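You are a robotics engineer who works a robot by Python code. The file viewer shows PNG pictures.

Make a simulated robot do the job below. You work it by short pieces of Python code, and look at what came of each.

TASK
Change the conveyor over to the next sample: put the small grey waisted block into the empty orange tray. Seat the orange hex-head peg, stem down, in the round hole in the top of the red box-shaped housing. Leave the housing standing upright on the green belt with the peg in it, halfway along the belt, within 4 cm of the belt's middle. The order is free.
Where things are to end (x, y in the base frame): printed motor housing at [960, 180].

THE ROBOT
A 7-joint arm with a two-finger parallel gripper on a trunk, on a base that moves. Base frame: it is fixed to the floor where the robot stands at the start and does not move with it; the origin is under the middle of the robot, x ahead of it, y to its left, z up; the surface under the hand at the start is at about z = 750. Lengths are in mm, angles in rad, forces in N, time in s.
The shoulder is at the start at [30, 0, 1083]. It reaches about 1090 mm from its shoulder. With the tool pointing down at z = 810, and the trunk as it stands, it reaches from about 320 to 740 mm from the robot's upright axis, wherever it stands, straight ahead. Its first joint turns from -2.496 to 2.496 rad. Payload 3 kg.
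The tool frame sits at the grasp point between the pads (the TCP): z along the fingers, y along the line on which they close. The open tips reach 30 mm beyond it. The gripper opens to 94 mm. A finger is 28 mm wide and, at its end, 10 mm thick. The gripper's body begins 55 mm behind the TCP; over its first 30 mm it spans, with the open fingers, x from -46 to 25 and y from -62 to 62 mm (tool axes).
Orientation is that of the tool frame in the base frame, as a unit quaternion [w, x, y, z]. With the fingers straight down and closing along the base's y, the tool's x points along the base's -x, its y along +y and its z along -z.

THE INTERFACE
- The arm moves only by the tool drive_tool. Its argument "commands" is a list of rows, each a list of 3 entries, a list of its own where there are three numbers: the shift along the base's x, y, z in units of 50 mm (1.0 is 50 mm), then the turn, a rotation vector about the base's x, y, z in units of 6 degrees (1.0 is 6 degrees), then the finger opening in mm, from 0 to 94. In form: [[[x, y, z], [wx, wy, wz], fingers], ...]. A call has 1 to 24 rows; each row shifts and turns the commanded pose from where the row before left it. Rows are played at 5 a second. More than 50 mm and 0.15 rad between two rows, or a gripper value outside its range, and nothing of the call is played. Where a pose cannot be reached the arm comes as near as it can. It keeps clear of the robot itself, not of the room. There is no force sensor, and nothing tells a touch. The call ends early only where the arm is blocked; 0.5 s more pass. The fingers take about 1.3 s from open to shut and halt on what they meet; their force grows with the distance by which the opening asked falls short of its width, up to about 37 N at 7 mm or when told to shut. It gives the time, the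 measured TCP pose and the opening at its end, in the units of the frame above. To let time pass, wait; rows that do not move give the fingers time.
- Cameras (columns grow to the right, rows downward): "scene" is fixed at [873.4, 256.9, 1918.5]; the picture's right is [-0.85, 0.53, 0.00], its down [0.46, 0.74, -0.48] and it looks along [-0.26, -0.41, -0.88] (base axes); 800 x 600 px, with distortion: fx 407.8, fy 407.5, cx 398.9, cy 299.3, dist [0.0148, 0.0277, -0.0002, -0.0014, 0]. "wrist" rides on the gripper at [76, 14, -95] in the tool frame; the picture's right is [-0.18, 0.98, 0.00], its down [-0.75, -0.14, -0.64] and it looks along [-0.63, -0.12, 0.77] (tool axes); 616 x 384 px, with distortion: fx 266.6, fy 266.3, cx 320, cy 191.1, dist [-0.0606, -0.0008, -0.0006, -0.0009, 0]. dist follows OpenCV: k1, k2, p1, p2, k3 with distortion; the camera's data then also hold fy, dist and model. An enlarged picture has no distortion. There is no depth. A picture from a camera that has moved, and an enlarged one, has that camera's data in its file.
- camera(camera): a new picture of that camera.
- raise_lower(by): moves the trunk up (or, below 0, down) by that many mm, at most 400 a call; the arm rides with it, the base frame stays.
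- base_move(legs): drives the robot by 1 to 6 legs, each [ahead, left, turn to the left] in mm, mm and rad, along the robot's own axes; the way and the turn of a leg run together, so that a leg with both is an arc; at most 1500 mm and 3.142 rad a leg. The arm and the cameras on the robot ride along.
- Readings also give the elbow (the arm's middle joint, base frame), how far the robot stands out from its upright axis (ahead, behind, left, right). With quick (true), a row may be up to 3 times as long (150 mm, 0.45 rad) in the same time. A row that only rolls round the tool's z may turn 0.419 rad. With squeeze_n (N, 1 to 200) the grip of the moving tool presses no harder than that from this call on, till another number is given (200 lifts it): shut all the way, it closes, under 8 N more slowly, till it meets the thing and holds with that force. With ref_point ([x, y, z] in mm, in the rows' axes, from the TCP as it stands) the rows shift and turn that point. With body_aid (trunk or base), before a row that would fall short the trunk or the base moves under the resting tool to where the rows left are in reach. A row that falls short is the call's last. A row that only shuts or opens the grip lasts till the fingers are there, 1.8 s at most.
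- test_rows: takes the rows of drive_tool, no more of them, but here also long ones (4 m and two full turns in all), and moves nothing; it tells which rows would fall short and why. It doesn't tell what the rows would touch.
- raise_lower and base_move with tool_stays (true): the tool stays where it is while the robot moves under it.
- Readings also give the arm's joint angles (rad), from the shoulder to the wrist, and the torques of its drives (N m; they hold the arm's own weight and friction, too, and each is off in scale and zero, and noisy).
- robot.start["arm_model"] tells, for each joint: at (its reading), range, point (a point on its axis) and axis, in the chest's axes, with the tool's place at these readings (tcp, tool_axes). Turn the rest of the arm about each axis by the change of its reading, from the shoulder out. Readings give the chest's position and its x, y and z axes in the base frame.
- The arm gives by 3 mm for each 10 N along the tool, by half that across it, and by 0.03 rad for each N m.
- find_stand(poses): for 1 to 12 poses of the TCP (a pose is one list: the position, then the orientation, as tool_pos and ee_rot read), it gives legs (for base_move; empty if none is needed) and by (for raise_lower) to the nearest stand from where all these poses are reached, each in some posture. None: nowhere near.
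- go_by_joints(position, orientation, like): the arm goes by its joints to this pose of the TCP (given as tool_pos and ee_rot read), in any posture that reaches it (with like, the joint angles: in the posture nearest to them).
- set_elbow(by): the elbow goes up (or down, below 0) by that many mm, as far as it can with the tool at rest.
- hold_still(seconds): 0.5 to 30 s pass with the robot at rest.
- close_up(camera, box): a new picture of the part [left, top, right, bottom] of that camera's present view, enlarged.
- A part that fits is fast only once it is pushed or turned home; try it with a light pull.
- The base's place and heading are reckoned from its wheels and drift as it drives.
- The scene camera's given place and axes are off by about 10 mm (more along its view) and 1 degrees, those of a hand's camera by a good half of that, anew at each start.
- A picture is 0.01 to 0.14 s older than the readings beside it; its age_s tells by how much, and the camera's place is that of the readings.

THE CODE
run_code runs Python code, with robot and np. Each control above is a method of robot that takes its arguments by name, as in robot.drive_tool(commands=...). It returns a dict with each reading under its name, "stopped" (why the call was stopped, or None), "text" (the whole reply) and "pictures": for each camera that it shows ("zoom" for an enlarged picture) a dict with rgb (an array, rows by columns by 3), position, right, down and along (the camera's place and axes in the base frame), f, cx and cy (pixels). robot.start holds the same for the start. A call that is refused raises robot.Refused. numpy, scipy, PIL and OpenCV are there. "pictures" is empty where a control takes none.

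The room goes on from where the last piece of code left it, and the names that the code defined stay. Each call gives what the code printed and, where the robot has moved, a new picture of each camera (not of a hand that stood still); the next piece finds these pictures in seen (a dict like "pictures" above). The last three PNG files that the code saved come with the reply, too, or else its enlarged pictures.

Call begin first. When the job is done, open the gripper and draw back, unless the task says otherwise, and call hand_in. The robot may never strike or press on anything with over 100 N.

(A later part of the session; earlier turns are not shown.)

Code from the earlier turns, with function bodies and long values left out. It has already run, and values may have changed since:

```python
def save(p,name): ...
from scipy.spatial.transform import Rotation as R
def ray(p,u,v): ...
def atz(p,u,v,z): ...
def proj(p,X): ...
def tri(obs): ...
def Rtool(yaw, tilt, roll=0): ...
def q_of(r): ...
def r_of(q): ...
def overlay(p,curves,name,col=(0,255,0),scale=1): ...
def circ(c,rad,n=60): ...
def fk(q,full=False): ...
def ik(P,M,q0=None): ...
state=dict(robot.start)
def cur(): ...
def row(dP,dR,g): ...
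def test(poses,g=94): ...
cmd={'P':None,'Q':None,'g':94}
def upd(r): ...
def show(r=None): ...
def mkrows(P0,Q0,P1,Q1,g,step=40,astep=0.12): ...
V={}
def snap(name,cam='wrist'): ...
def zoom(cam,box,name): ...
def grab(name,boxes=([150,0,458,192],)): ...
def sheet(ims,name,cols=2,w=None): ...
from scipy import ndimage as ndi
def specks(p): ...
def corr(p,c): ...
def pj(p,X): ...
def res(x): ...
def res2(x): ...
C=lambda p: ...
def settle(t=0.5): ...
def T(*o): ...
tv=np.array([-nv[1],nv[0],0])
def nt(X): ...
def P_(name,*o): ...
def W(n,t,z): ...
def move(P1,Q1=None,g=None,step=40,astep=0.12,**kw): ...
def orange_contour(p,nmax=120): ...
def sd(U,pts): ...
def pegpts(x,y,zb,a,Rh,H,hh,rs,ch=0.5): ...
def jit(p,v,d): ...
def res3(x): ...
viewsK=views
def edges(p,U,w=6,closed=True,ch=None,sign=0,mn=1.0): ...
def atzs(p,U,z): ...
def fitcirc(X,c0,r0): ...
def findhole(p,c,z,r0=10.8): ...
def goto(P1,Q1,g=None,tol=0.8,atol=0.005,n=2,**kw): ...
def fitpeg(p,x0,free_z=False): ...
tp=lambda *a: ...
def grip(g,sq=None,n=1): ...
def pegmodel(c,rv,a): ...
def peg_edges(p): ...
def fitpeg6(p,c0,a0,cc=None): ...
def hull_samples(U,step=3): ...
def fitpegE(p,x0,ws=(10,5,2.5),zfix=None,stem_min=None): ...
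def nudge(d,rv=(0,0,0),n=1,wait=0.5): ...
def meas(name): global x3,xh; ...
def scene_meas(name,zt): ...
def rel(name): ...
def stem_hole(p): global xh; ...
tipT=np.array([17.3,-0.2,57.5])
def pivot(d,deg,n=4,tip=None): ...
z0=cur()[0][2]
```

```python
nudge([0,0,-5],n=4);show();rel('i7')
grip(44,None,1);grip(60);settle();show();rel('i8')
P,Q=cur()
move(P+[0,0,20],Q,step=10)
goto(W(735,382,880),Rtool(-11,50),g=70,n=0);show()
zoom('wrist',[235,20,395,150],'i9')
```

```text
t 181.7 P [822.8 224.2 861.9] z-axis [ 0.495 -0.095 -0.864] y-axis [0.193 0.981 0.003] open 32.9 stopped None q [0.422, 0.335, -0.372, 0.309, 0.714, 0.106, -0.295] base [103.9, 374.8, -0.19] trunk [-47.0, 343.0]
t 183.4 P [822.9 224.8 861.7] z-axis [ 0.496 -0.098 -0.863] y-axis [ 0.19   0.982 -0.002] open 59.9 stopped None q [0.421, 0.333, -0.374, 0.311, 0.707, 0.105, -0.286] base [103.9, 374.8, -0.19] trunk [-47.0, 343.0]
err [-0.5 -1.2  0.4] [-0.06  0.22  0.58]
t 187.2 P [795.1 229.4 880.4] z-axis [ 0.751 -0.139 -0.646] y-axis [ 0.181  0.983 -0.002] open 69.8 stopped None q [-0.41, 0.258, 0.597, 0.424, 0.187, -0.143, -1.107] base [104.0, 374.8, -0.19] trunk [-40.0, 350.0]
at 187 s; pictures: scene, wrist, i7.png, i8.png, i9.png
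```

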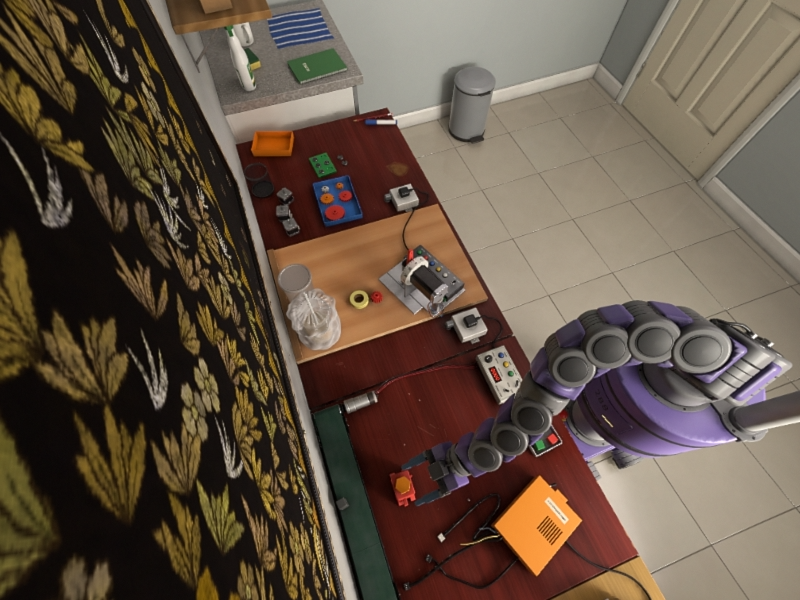

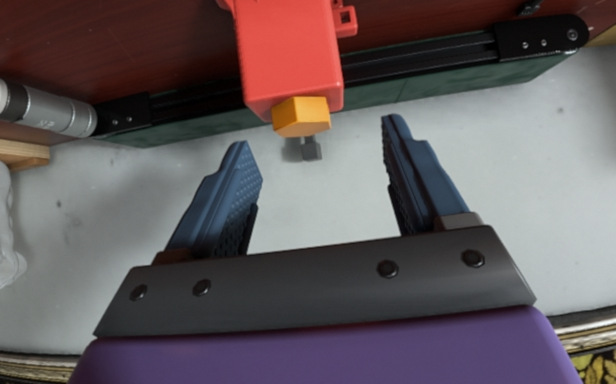

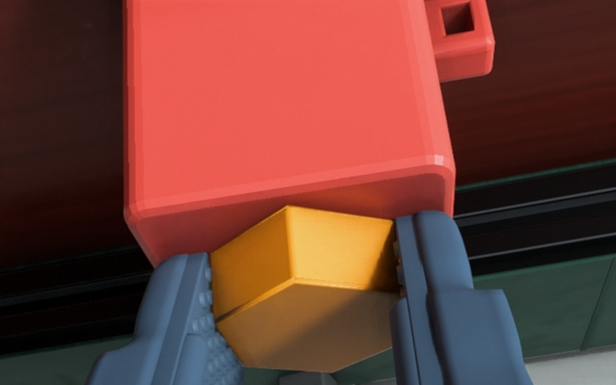

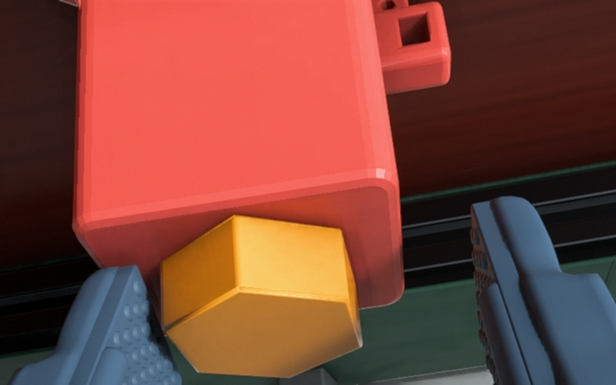

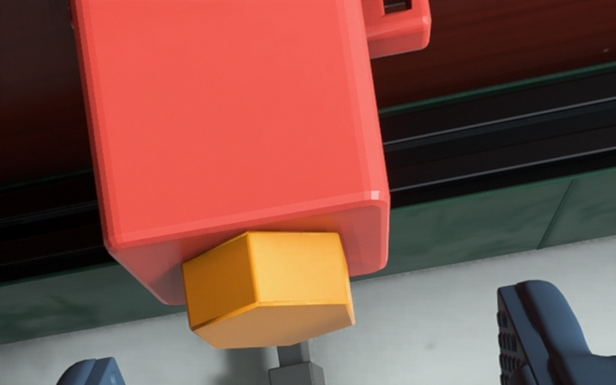

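```python
move(W(740,375,950),Rtool(-11,35));show()
print(test([(W(860,362,915),Rtool(-5,35)),(W(915,358,849),Rtool(0,35))])['text'])
B={}
for i,(p,q) in enumerate([(W(850,320,920),Rtool(15,30)),(W(850,410,920),Rtool(-35,30)),(W(865,358,905),Rtool(-3,35))]):
    move(p,q,g=60);settle();show()
    f=robot.camera(camera='wrist')['pictures']['wrist'];u,v=proj(C(f),W(930,360,815));u=int(u);v=int(v)
    zoom('wrist',[u-80,v-50,u+80,v+50],'B%d'%i)
    V['Bf%d'%i]=f
```

```text
t 189.1 P [796.5 225.9 953.5] z-axis [ 0.566 -0.114 -0.817] y-axis [ 0.196  0.981 -0.   ] open 69.8 stopped None q [0.291, 0.241, -0.3, 0.386, 1.105, 0.103, -0.717] base [103.9, 374.8, -0.19] trunk [-40.0, 350.0]
every row is in reach
t 191.6 P [899.4 142.3 917.5] z-axis [ 0.477  0.135 -0.868] y-axis [-0.262  0.965  0.006] open 59.6 stopped None q [0.469, 0.45, -0.192, 0.093, 0.414, 0.326, -0.691] base [103.9, 374.8, -0.19] trunk [-46.0, 344.0]
t 194.8 P [912.9 237.6 919.5] z-axis [ 0.411 -0.293 -0.863] y-axis [ 0.574  0.819 -0.005] open 59.6 stopped None q [0.117, 0.417, -0.169, 0.145, -0.269, 0.293, 0.773] base [103.9, 374.8, -0.19] trunk [-46.0, 344.0]
t 197.3 P [917.9 182.4 907.6] z-axis [ 0.57  -0.027 -0.821] y-axis [0.053 0.999 0.004] open 59.6 stopped None q [0.311, 0.412, -0.169, 0.178, 0.305, 0.195, -0.298] base [103.9, 374.8, -0.19] trunk [-46.0, 344.0]
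at 197 s; pictures: scene, wrist, B0.png, B1.png, B2.png
```

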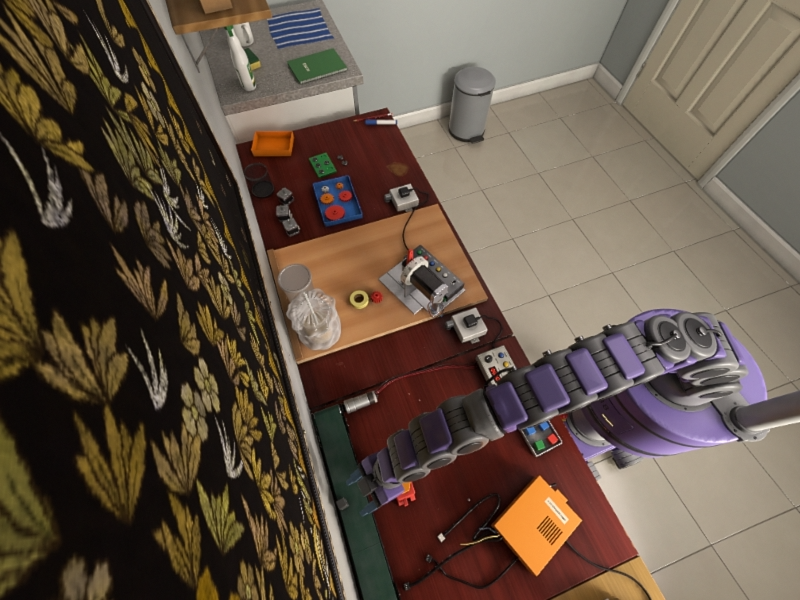

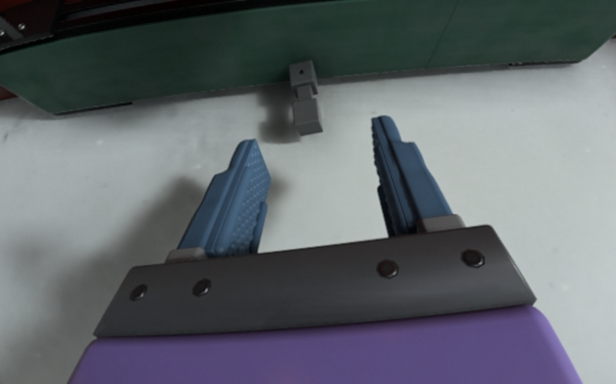

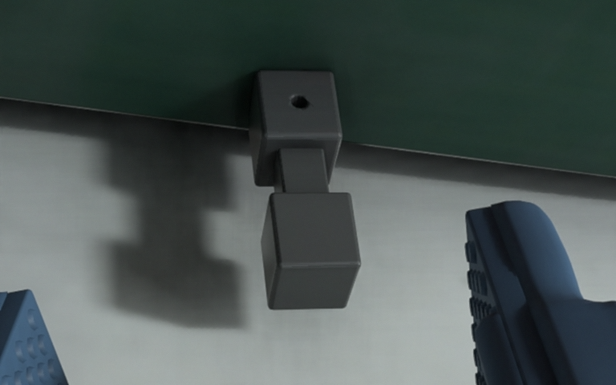

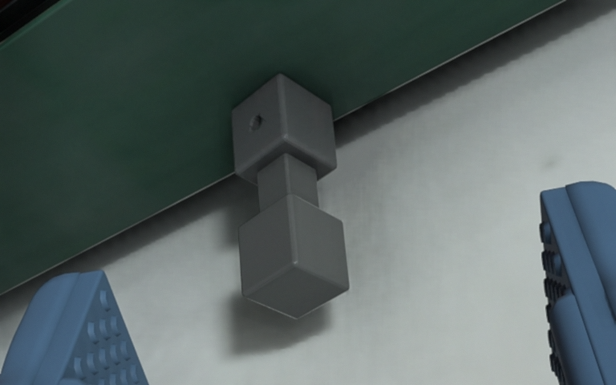

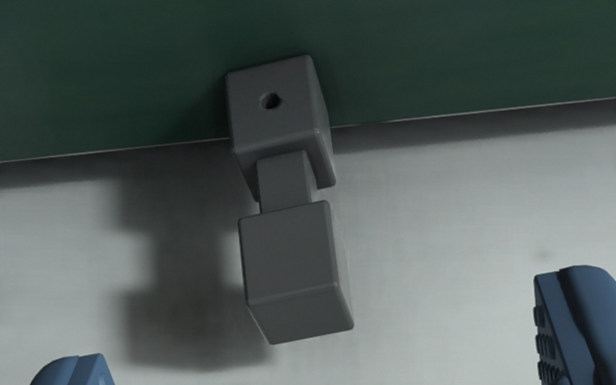

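```python
a=P_('bottom front R',('B0',256,71),('B1',232,110),('B2',225,73))
b=P_('bottom front L',('B0',334,72),('B1',280,71),('B2',311,54))
c=P_('top front R',('B0',278,266),('B1',241,291),('B2',247,305))
d=P_('top front L',('B0',361,265),('B1',295,262),('B2',339,285))
e=P_('top back R',('B0',268,309),('B1',297,320),('B2',270,345))
f=P_('top back L',('B0',346,307),('B1',350,289),('B2',354,328))
P_('upper bottom FR',('B0',271,193),('B1',238,229),('B2',238,219))
P_('wall spot',('B1',549,163),('B2',543,255))
BC=(c+d+e+f)/4;print(BC,nt(BC),np.degrees(np.arctan2(*(((e+f)-(c+d))[[1,0]]))),np.degrees(np.arctan2(*(((d+f)-(c+e))[[1,0]])))-90)
zb=(a[2]+b[2])/2
for k,u,v in [('B0',0,97),('B0',616,177),('B1',0,296),('B1',560,3),('B2',0,163),('B2',616,98)]: print('far edge',nt(atz(C(V[k]),u,v,zb)))
for k,u,v in [('B1',0,47),('B1',65,0),('Bf2',300,10),('Bf2',100,33)]: print('near edge',nt(atz(C(V[k]),u,v,zb)))
```

```text
bottom front R [968.4 158.8 788.9] [918.5 345.4 788.9] [0.5 1.4 1.5]
bottom front L [968.2 177.6 789.5] [914.6 363.9 789.5] [0.5 1.5 1.7]
top front R [967.9 159.1 843.7] [918.  345.7 843.7] [0.4 2.  2. ]
top front L [968.2 177.7 843.8] [914.6 363.9 843.8] [0.4 1.3 1.5]
top back R [986.4 158.6 844. ] [936.2 348.8 844. ] [0.5 1.  1.5]
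top back L [986.5 177.3 843.9] [932.7 367.1 843.9] [0.6 1.1 1.6]
upper bottom FR [967.7 159.  825. ] [917.8 345.5 825. ] [0.6 1.  1.5]
wall spot [1016.6  219.8  818.1] [953.8 414.8 818.1] [1.5 1.5]
[977.278 168.149 843.85 ] [925.4 356.4 843.9] -1.5007157337901222 -0.5888322161284947
far edge [939.  287.8 789.2]
far edge [937.  460.8 789.2]
far edge [939.  229.5 789.2]
far edge [935.6 429.3 789.2]
far edge [941.5 289.1 789.2]
far edge [939.6 433.7 789.2]
near edge [866.5 318.7 789.2]
near edge [866.1 340.7 789.2]
near edge [871.9 357.3 789.2]
near edge [869.8 226.8 789.2]
at 197 s; pictures: none, as the robot has not moved
```

```python
Qb=Rtool(-2,35);Pb=np.array([977.3-14.5,168.6,849])
goto(Pb+[-22,0,30],Qb,g=42,n=1,step=20);show()
def blockcurves(c,yaw=-1):
    Rr=R.from_euler('z',yaw,degrees=True);out=[]
    for z in(0,-19,-55): out.append([c+Rr.apply([sx*9.25,sy*9.25,z]) for sx,sy in[(-1,-1),(-1,1),(1,1),(1,-1),(-1,-1)]])
    return out
p=C(zoom('wrist',[235,55,395,165],'B3'));overlay(p,blockcurves(BC),'a.png',scale=1.5)
goto(Pb,Qb,g=42,n=1,step=10,tol=1.5);show()
p=C(zoom('wrist',[235,75,395,195],'B4'));overlay(p,blockcurves(BC),'b.png',scale=1.5)
zoom('scene',[310,470,390,540],'sb2')
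```

```text
err [-0.7 -0.2 -0.5] [ 0.07 -0.28 -0.14]
t 199.6 P [940.1 168.4 878.5] z-axis [ 0.577 -0.02  -0.816] y-axis [0.037 0.999 0.001] open 42.7 stopped None q [0.305, 0.466, -0.15, 0.119, 0.23, 0.218, -0.29] base [103.9, 374.8, -0.19] trunk [-46.0, 344.0]
err [-0.4  0.2  1.4] [ 0.08  0.09 -0.14]
t 201.4 P [962.4 168.8 850.4] z-axis [ 0.572 -0.02  -0.82 ] y-axis [0.037 0.999 0.001] open 42.7 stopped None q [0.25, 0.531, -0.113, 0.037, 0.141, 0.269, -0.248] base [104.0, 374.8, -0.19] trunk [-46.0, 344.0]
at 201 s; pictures: scene, wrist, B4.png, b.png, sb2.png
```

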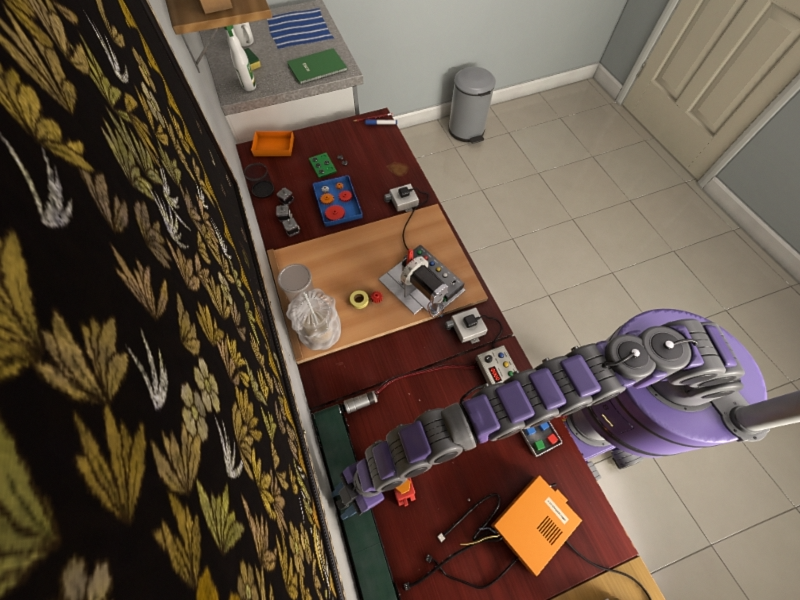

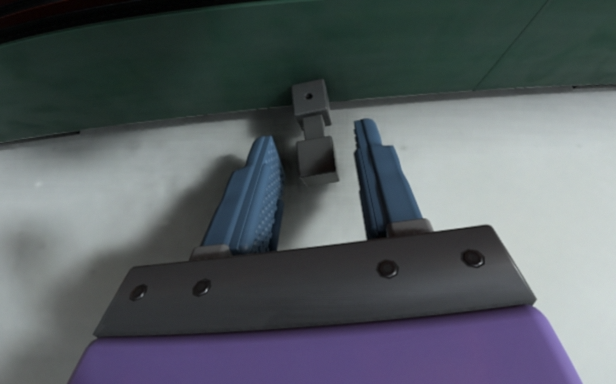

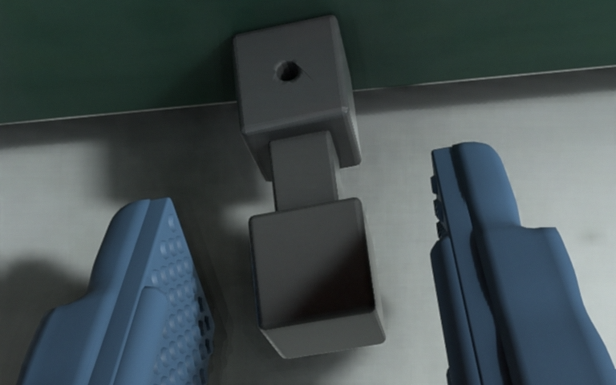

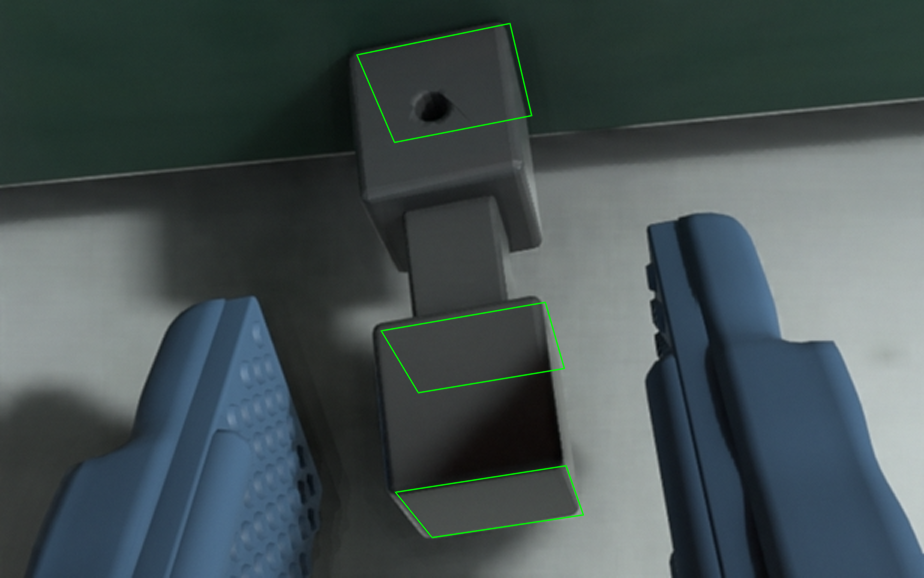

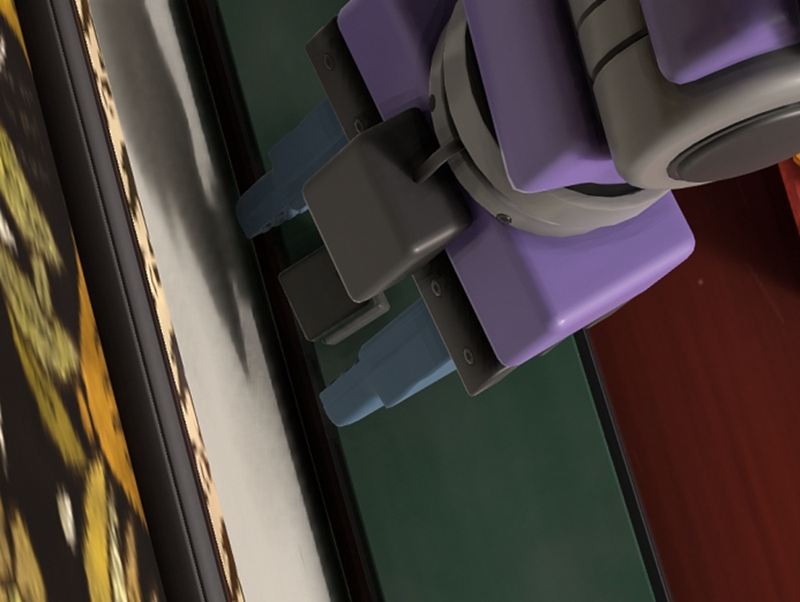

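```python
grip(28,15);grip(0,15,3);settle();show()
Pbg,Qbg=cur();zoom('wrist',[235,75,395,195],'B5')
if 14<state['opening']<21:
    move(Pbg+[-4,0,25],Qbg,step=10);move(Pbg+W(-40,0,110),Qbg,step=25);move(W(680,370,1020),Rtool(-11,30),step=30);settle();show()
    zoom('wrist',[235,75,395,195],'B6')
```

```text
t 204.0 P [962.5 169.5 849.9] z-axis [ 0.57  -0.022 -0.821] y-axis [ 0.038  0.999 -0.001] open 18.3 stopped None q [0.244, 0.531, -0.112, 0.037, 0.136, 0.269, -0.244] base [103.9, 374.8, -0.19] trunk [-46.0, 344.0]
t 209.6 P [ 741.1  229.3 1017.2] z-axis [ 0.49  -0.089 -0.867] y-axis [0.186 0.982 0.004] open 18.3 stopped None q [0.131, 0.183, -0.105, 0.426, 0.473, 0.129, -0.372] base [104.0, 374.8, -0.19] trunk [-46.0, 344.0]
at 210 s; pictures: scene, wrist, B5.png, B6.png
```

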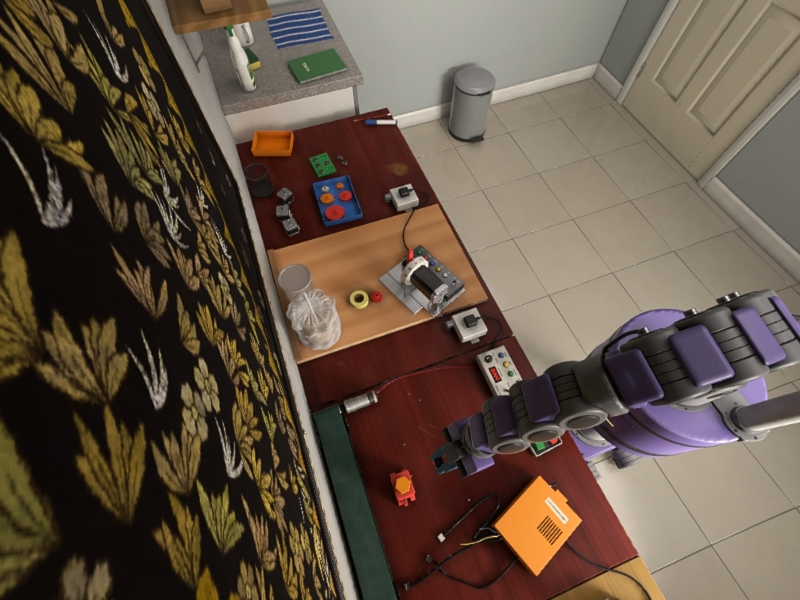

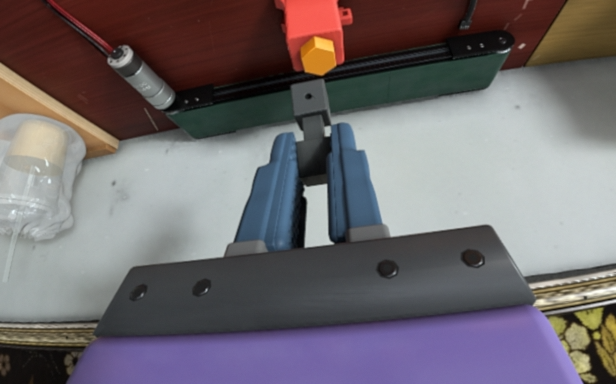

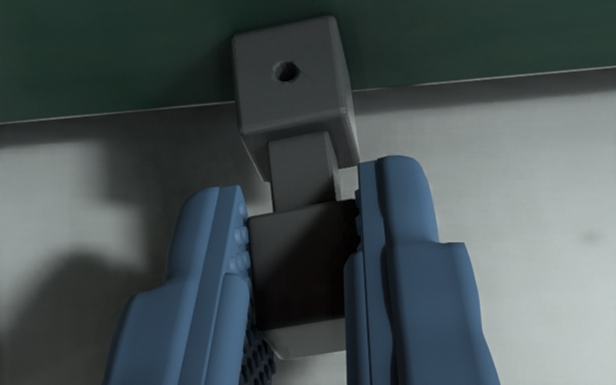

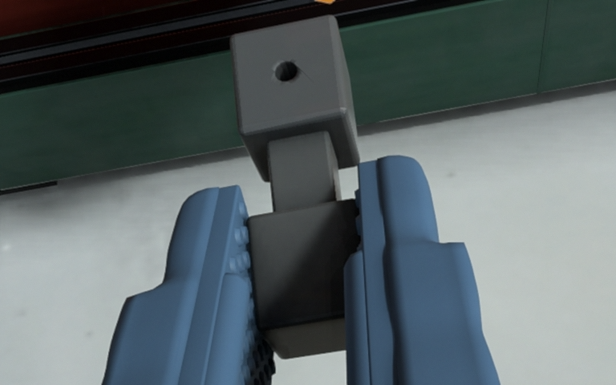

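```python
Qk=Rtool(-11,35);Pk=W(625,250,812)
print(test([(Pk+[0,0,60],Qk),(Pk,Qk)],g=0)['text'])
move(Pk+[0,0,70],Qk);goto(Pk+[0,0,8],Qk,step=15,n=1,tol=1.5);show()
zoom('wrist',[235,55,395,195],'K0')
P,Q=cur();nudge([0,0,-(P[2]-811)],n=5);show()
zoom('wrist',[235,55,395,195],'K1')
```

```text
every row is in reach
err [ 0.  -0.6 -1. ] [0.08 0.05 0.08]
t 214.6 P [661.9 122.1 819. ] z-axis [ 0.562 -0.108 -0.82 ] y-axis [0.189 0.982 0.001] open 18.3 stopped None q [0.124, 0.291, 0.377, 0.497, 0.024, -0.101, -0.876] base [103.9, 374.8, -0.19] trunk [-55.0, 335.0]
t 216.5 P [660.8 121.  811.6] z-axis [ 0.564 -0.11  -0.818] y-axis [ 0.19   0.982 -0.   ] open 18.3 stopped None q [0.115, 0.298, 0.391, 0.494, 0.003, -0.105, -0.88] base [103.9, 374.8, -0.19] trunk [-55.0, 335.0]
at 217 s; pictures: scene, wrist, K0.png, K1.png
```

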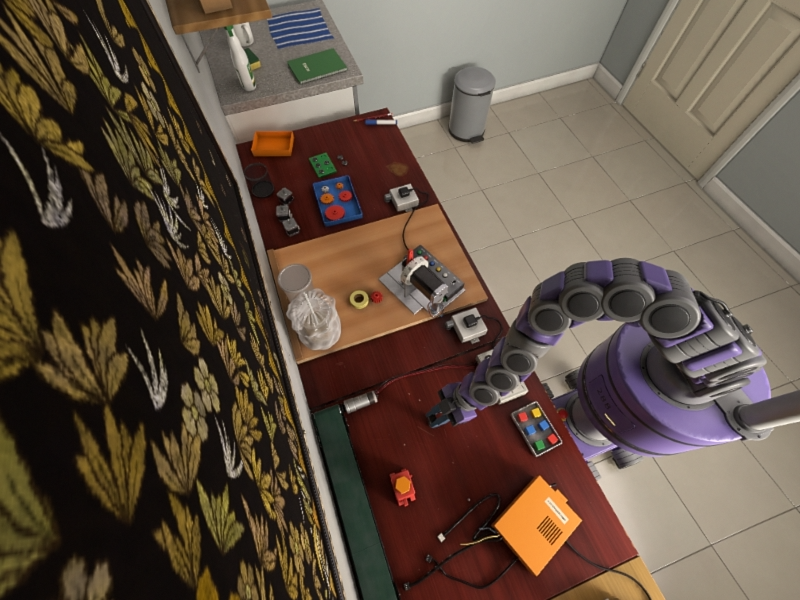

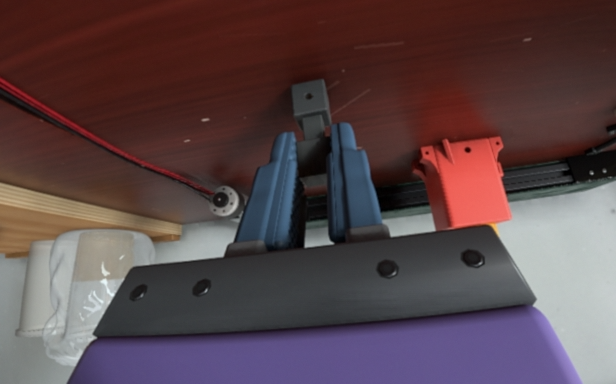

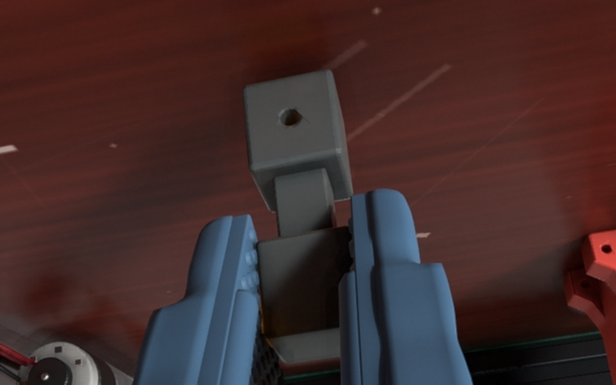

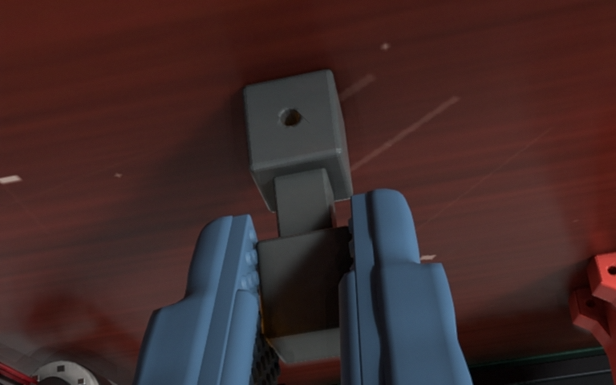

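```python
def cen(p,u,v,r=10):
    g=np.asarray(p['rgb']).astype(float)[v-r:v+r+1,u-r:u+r+1,1];g=np.clip(g-np.median(g)-8,0,None);c=ndi.center_of_mass(g);return u-r+c[1],v-r+c[0]
print(cen(V['K0'],377,11),cen(V['K1'],385,46))
nudge([0,0,-1.5],n=2);show();zoom('wrist',[235,55,395,195],'K2');print(cen(V['K2'],386,49))
```

```text
(np.float64(376.0920353982301), np.float64(10.507964601769912)) (np.float64(384.83297872340427), np.float64(46.01063829787234))
t 217.7 P [661.  121.1 811.5] z-axis [ 0.564 -0.112 -0.818] y-axis [ 0.191  0.982 -0.002] open 18.3 stopped None q [0.112, 0.298, 0.391, 0.494, 0.005, -0.103, -0.878] base [103.9, 374.8, -0.19] trunk [-55.0, 335.0]
(np.float64(384.68), np.float64(45.55222222222222))
at 218 s; pictures: scene, wrist, K2.png
```

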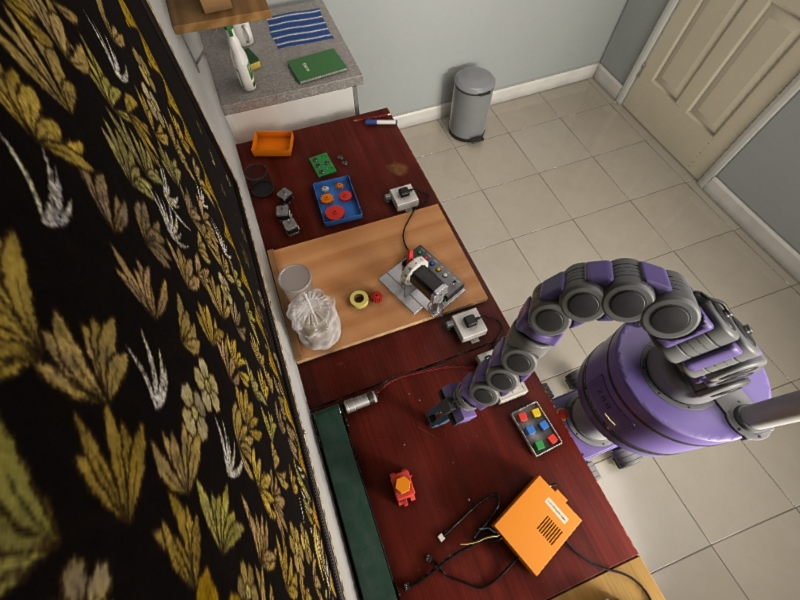

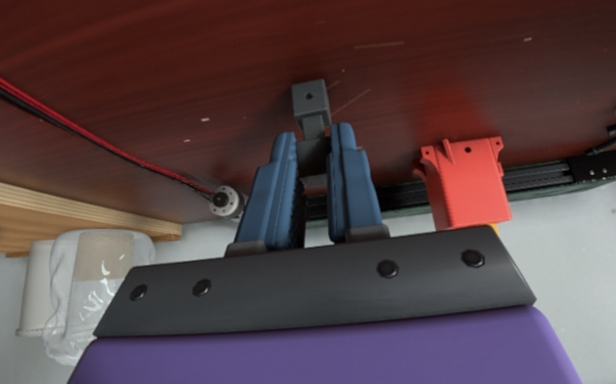

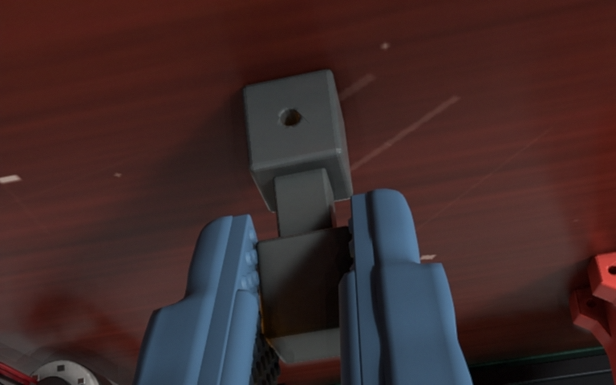

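```python
nudge([0,0,1.5],n=1)
grip(22,None,2);grip(30,None,1);grip(46,None,1);settle();show();Ppark,Qpark=cur()
zoom('wrist',[235,55,395,195],'K3')
move(Ppark+W(-10,0,40),Qpark,step=12);move(W(660,300,930),Qk,g=85)
goto(W(735,374,890),Rtool(-11,35),n=0);show()
p=C(zoom('wrist',[220,10,412,160],'M0'))
zoom('scene',[370,385,480,520],'sm0')
```

```text
t 220.9 P [661.9 122.1 810. ] z-axis [ 0.564 -0.115 -0.818] y-axis [ 0.192  0.981 -0.006] open 45.6 stopped None q [0.115, 0.298, 0.386, 0.497, 0.009, -0.108, -0.878] base [103.9, 374.8, -0.19] trunk [-55.0, 335.0]
err [-3.   1.4 -1.2] [ 0.03  0.28 -0.07]
t 226.1 P [791.  224.1 888.8] z-axis [ 0.559 -0.11  -0.822] y-axis [ 0.192  0.981 -0.   ] open 84.4 stopped None q [-0.003, 0.297, 0.035, 0.414, 0.464, -0.005, -0.532] base [103.9, 374.8, -0.19] trunk [-55.0, 335.0]
at 226 s; pictures: scene, wrist, K3.png, M0.png, sm0.png
```

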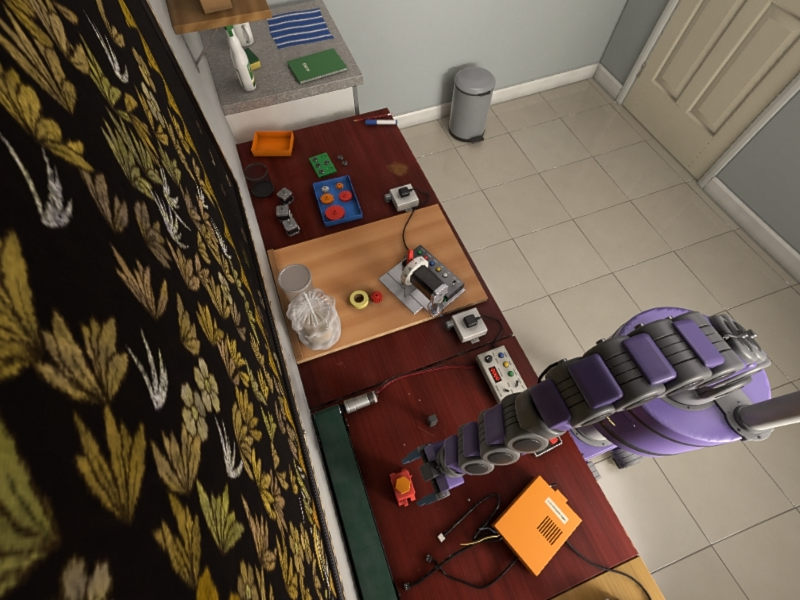

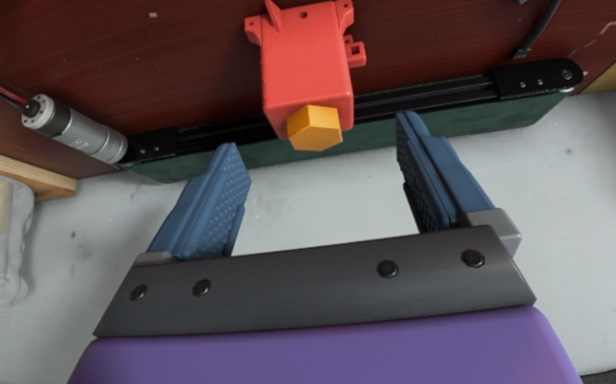

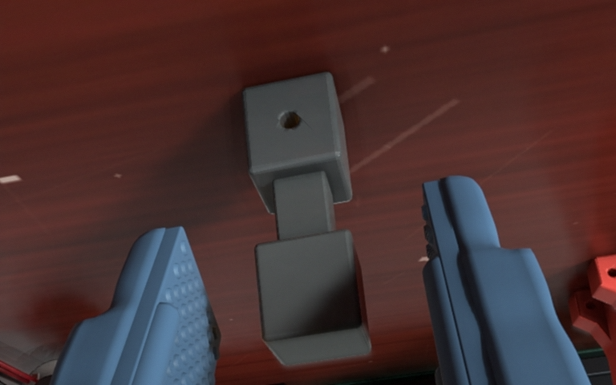

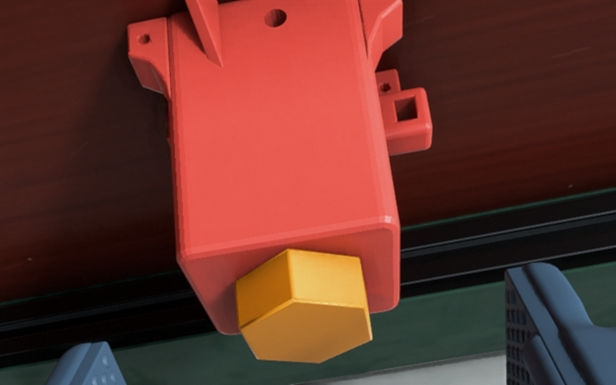

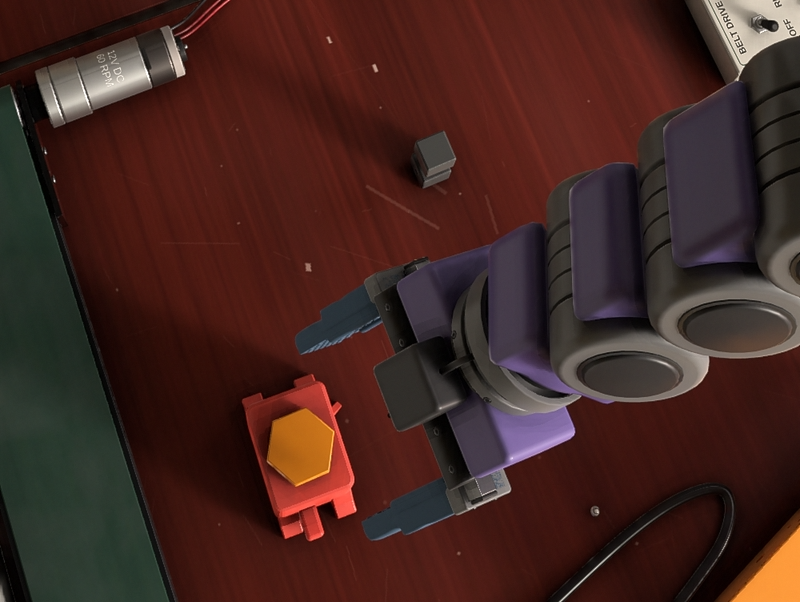

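```python
p=C(V['M0'])
cs=[atz(p,u,v,826) for u,v in [(178,259),(399,222),(400,311),(220,337)]]
for c in cs: print(nt(c))
e1=atz(p,200,254,826);e2=atz(p,375,226,826);yawH=np.degrees(np.arctan2(*((e2-e1)[[1,0]])))-90;print('yaw',yawH)
HC=np.mean(cs,0);print(HC,nt(HC))
hx=np.mean([atz(p,u,v,842.3) for u,v in [(293,302),(367,309),(372,340),(320,363),(257,359),(240,329)]],0);print(hx,nt(hx))
ps=V['sm0'];a=atz(ps,281,508,827);b=atz(ps,246,412,827);print('scene yaw',np.degrees(np.arctan2(*((a-b)[[1,0]])))-90)
# belt ends in the present frame
p=C(viewsK[4]['full']);pp=C(V['Bf2'])
for u,v in [(128,187),(157,220),(563,121),(537,176)]: print('belt corner',nt(atz(p,u,v,786)))
Qh=Rtool(-13,32)
print(test([(W(772,374,830),Qh),(W(772,374,900),Qh),(W(898,368,900),Rtool(-11.3,32)),(W(898,368,866),Rtool(-11.3,32))])['text'])
```

```text
[757.9 341.5 826. ]
[758.9 400.2 826. ]
[807.2 399.1 826. ]
[804.9 338.8 826. ]
yaw -13.014504960806931
[839.53  209.464 826.   ] [782.2 369.9 826. ]
[838.829 210.979 842.3  ] [781.2 371.3 842.3]
scene yaw -9.871646980316896
belt corner [866.9 120.7 786. ]
belt corner [934.3 117.7 786. ]
belt corner [864.3 633.1 786. ]
belt corner [945.6 635.1 786. ]
every row is in reach
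at 226 s; pictures: scene, wrist
```

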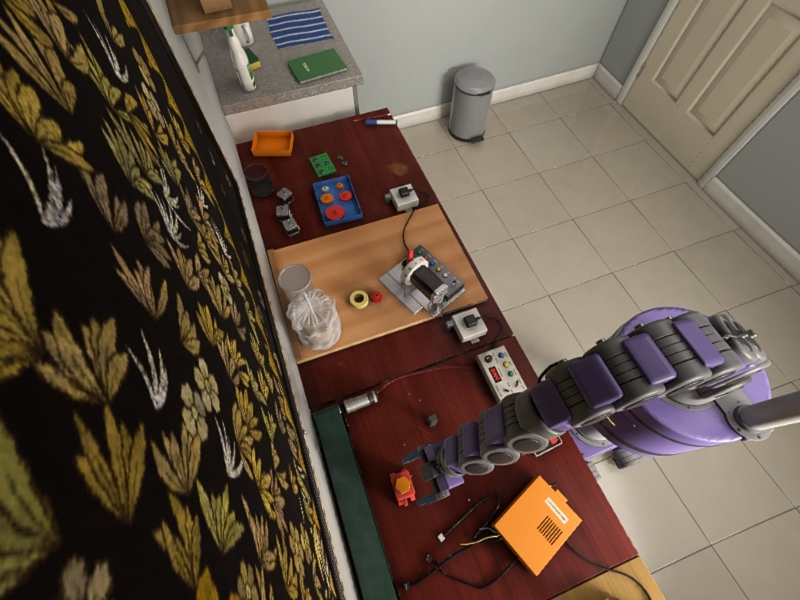

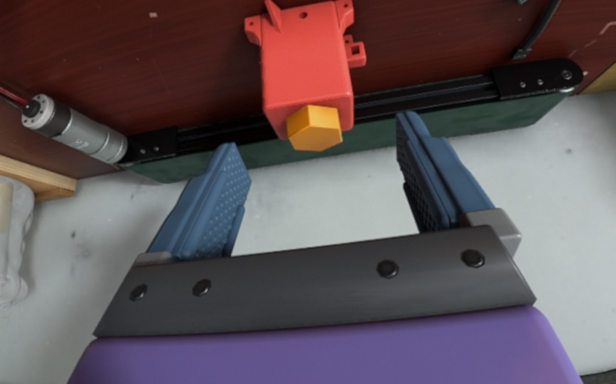

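```python
Qh=Rtool(-12.3,32);Ph=W(771.5,371.5,827)
move(Ph-Qh.apply([0,0,35])+[0,0,10],Qh,g=85,step=20)
goto(Ph,Qh,step=12,n=1,tol=1.5);show()
p=C(zoom('wrist',[200,30,440,210],'M1'))
zoom('scene',[370,465,440,518],'sm1')
```

```text
err [-1.9  0.2 -0.2] [0.03 0.01 0.13]
t 230.5 P [827.4 213.3 826.8] z-axis [ 0.518 -0.111 -0.848] y-axis [0.211 0.978 0.   ] open 84.4 stopped None q [0.223, 0.37, -0.187, 0.332, 0.522, 0.045, -0.321] base [103.9, 374.8, -0.19] trunk [-55.0, 335.0]
at 230 s; pictures: scene, wrist, M1.png, sm1.png
```

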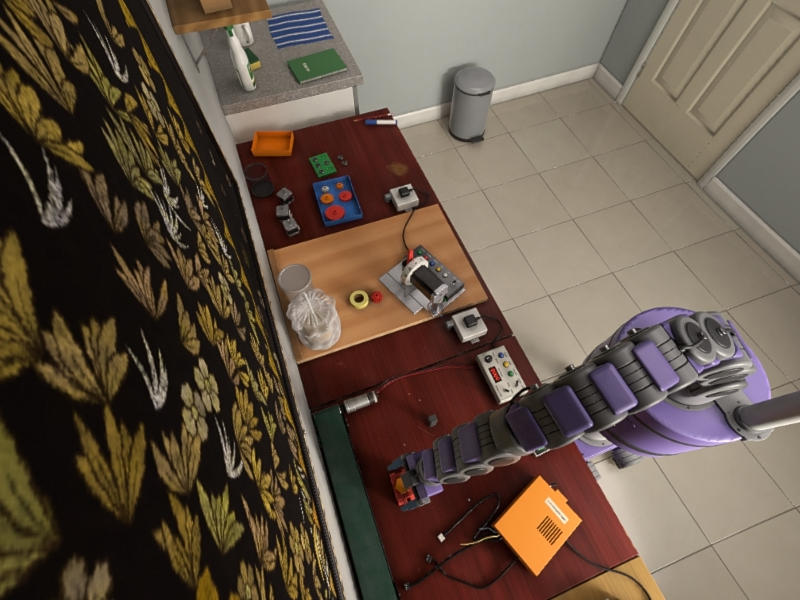

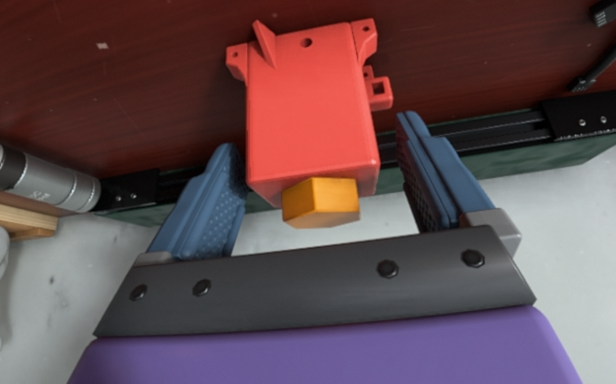

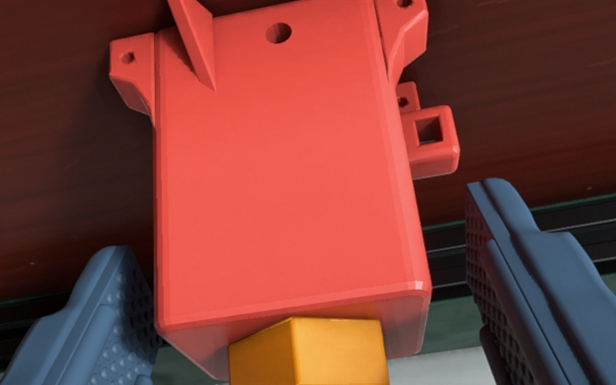

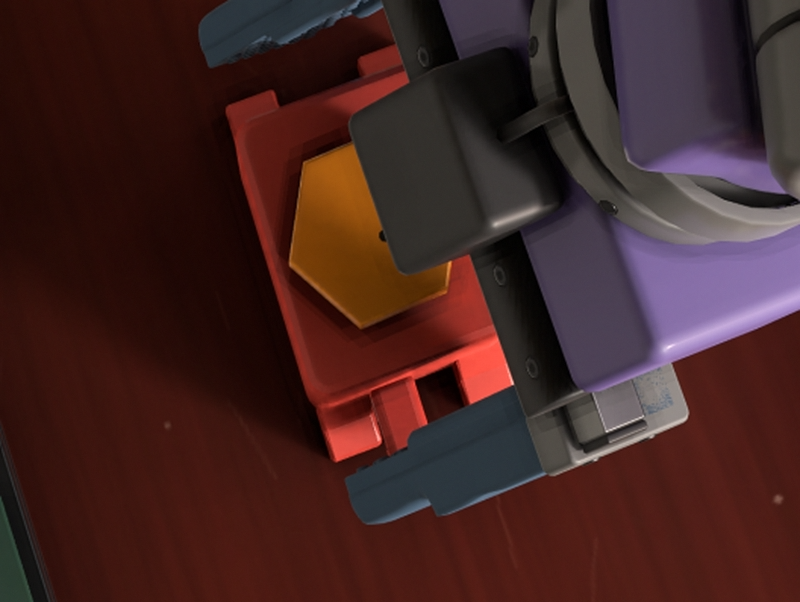

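```python
grip(66,25);grip(0,25,3);settle();show()
Phg,Qhg=cur();p=C(zoom('wrist',[200,10,440,230],'M2'))
if 52<state['opening']<60:
    move(Phg+[0,0,20],Qhg,step=7);move(Phg+[0,0,65],Qhg,step=15);settle();show()
    zoom('wrist',[200,10,440,230],'M3')
```

```text
t 233.6 P [828.1 214.7 826.5] z-axis [ 0.513 -0.119 -0.85 ] y-axis [ 0.215  0.977 -0.007] open 60.4 stopped None q [0.244, 0.37, -0.208, 0.33, 0.503, 0.049, -0.276] base [103.9, 374.8, -0.19] trunk [-55.0, 335.0]
at 234 s; pictures: scene, wrist, M2.png
```

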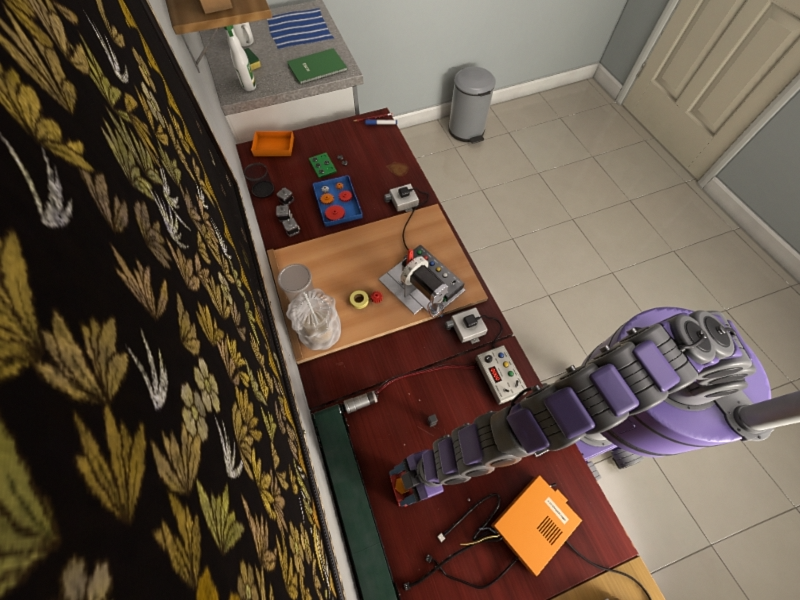

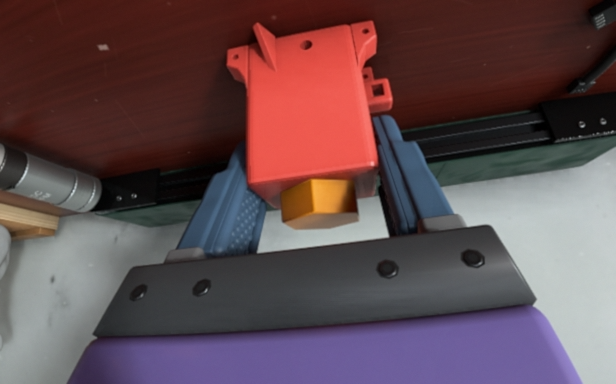

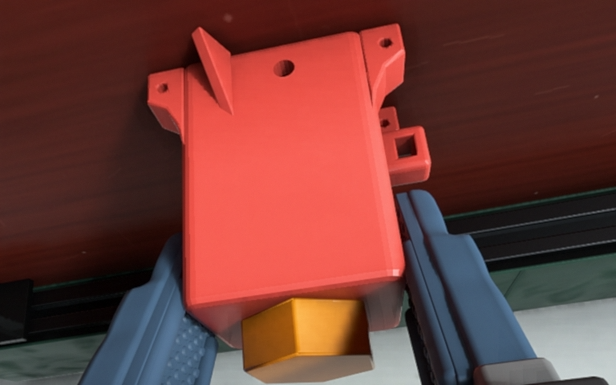

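```python
move(Phg+[0,0,20],Qhg,step=7);move(Phg+[0,0,65],Qhg,step=15);settle();show()
zoom('wrist',[200,10,440,230],'M3')
```

```text
t 236.4 P [828.6 215.2 893.1] z-axis [ 0.514 -0.117 -0.85 ] y-axis [ 0.213  0.977 -0.006] open 60.4 stopped None q [0.243, 0.325, -0.211, 0.335, 0.489, 0.087, -0.241] base [103.9, 374.8, -0.19] trunk [-55.0, 335.0]
at 236 s; pictures: scene, wrist, M3.png
```

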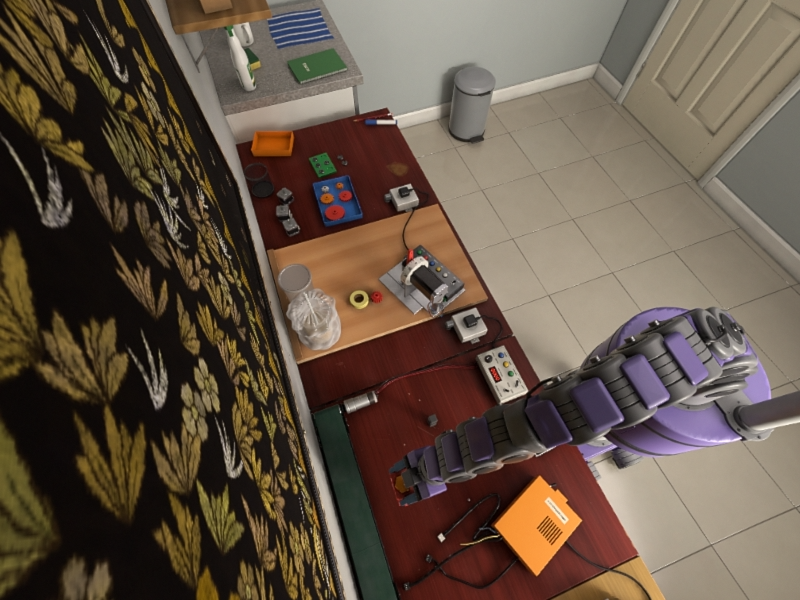

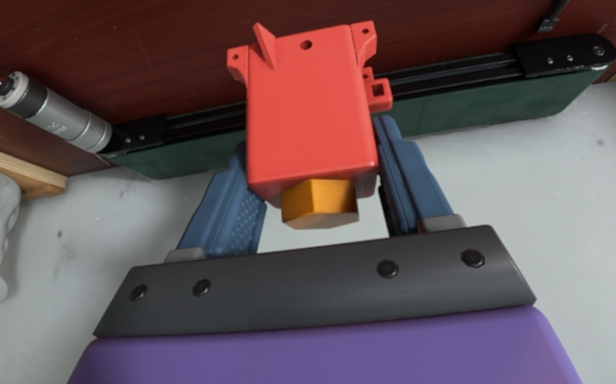

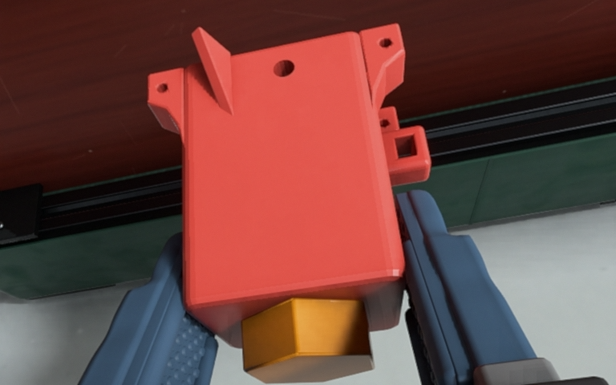

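```python
Qpl=R.from_euler('z',1.0,degrees=True)*Qhg
Ppl=W(894.5,372,864.8)
move(Ppl+[0,0,28],Qpl,step=15);goto(Ppl+[0,0,10],Qpl,step=8,n=1,tol=1.5);show()
p=C(zoom('wrist',[180,0,460,200],'M4'))
zoom('scene',[300,465,400,545],'sm4')
```

```text
err [-0.7 -0.1 -0.5] [0.23 0.27 0.38]
t 241.7 P [949.4 189.4 874.3] z-axis [ 0.512 -0.103 -0.853] y-axis [ 0.191  0.982 -0.004] open 60.4 stopped None q [0.318, 0.508, -0.202, 0.052, -0.042, 0.286, 0.108] base [104.0, 374.8, -0.19] trunk [-55.0, 335.0]
at 242 s; pictures: scene, wrist, M4.png, sm4.png
```

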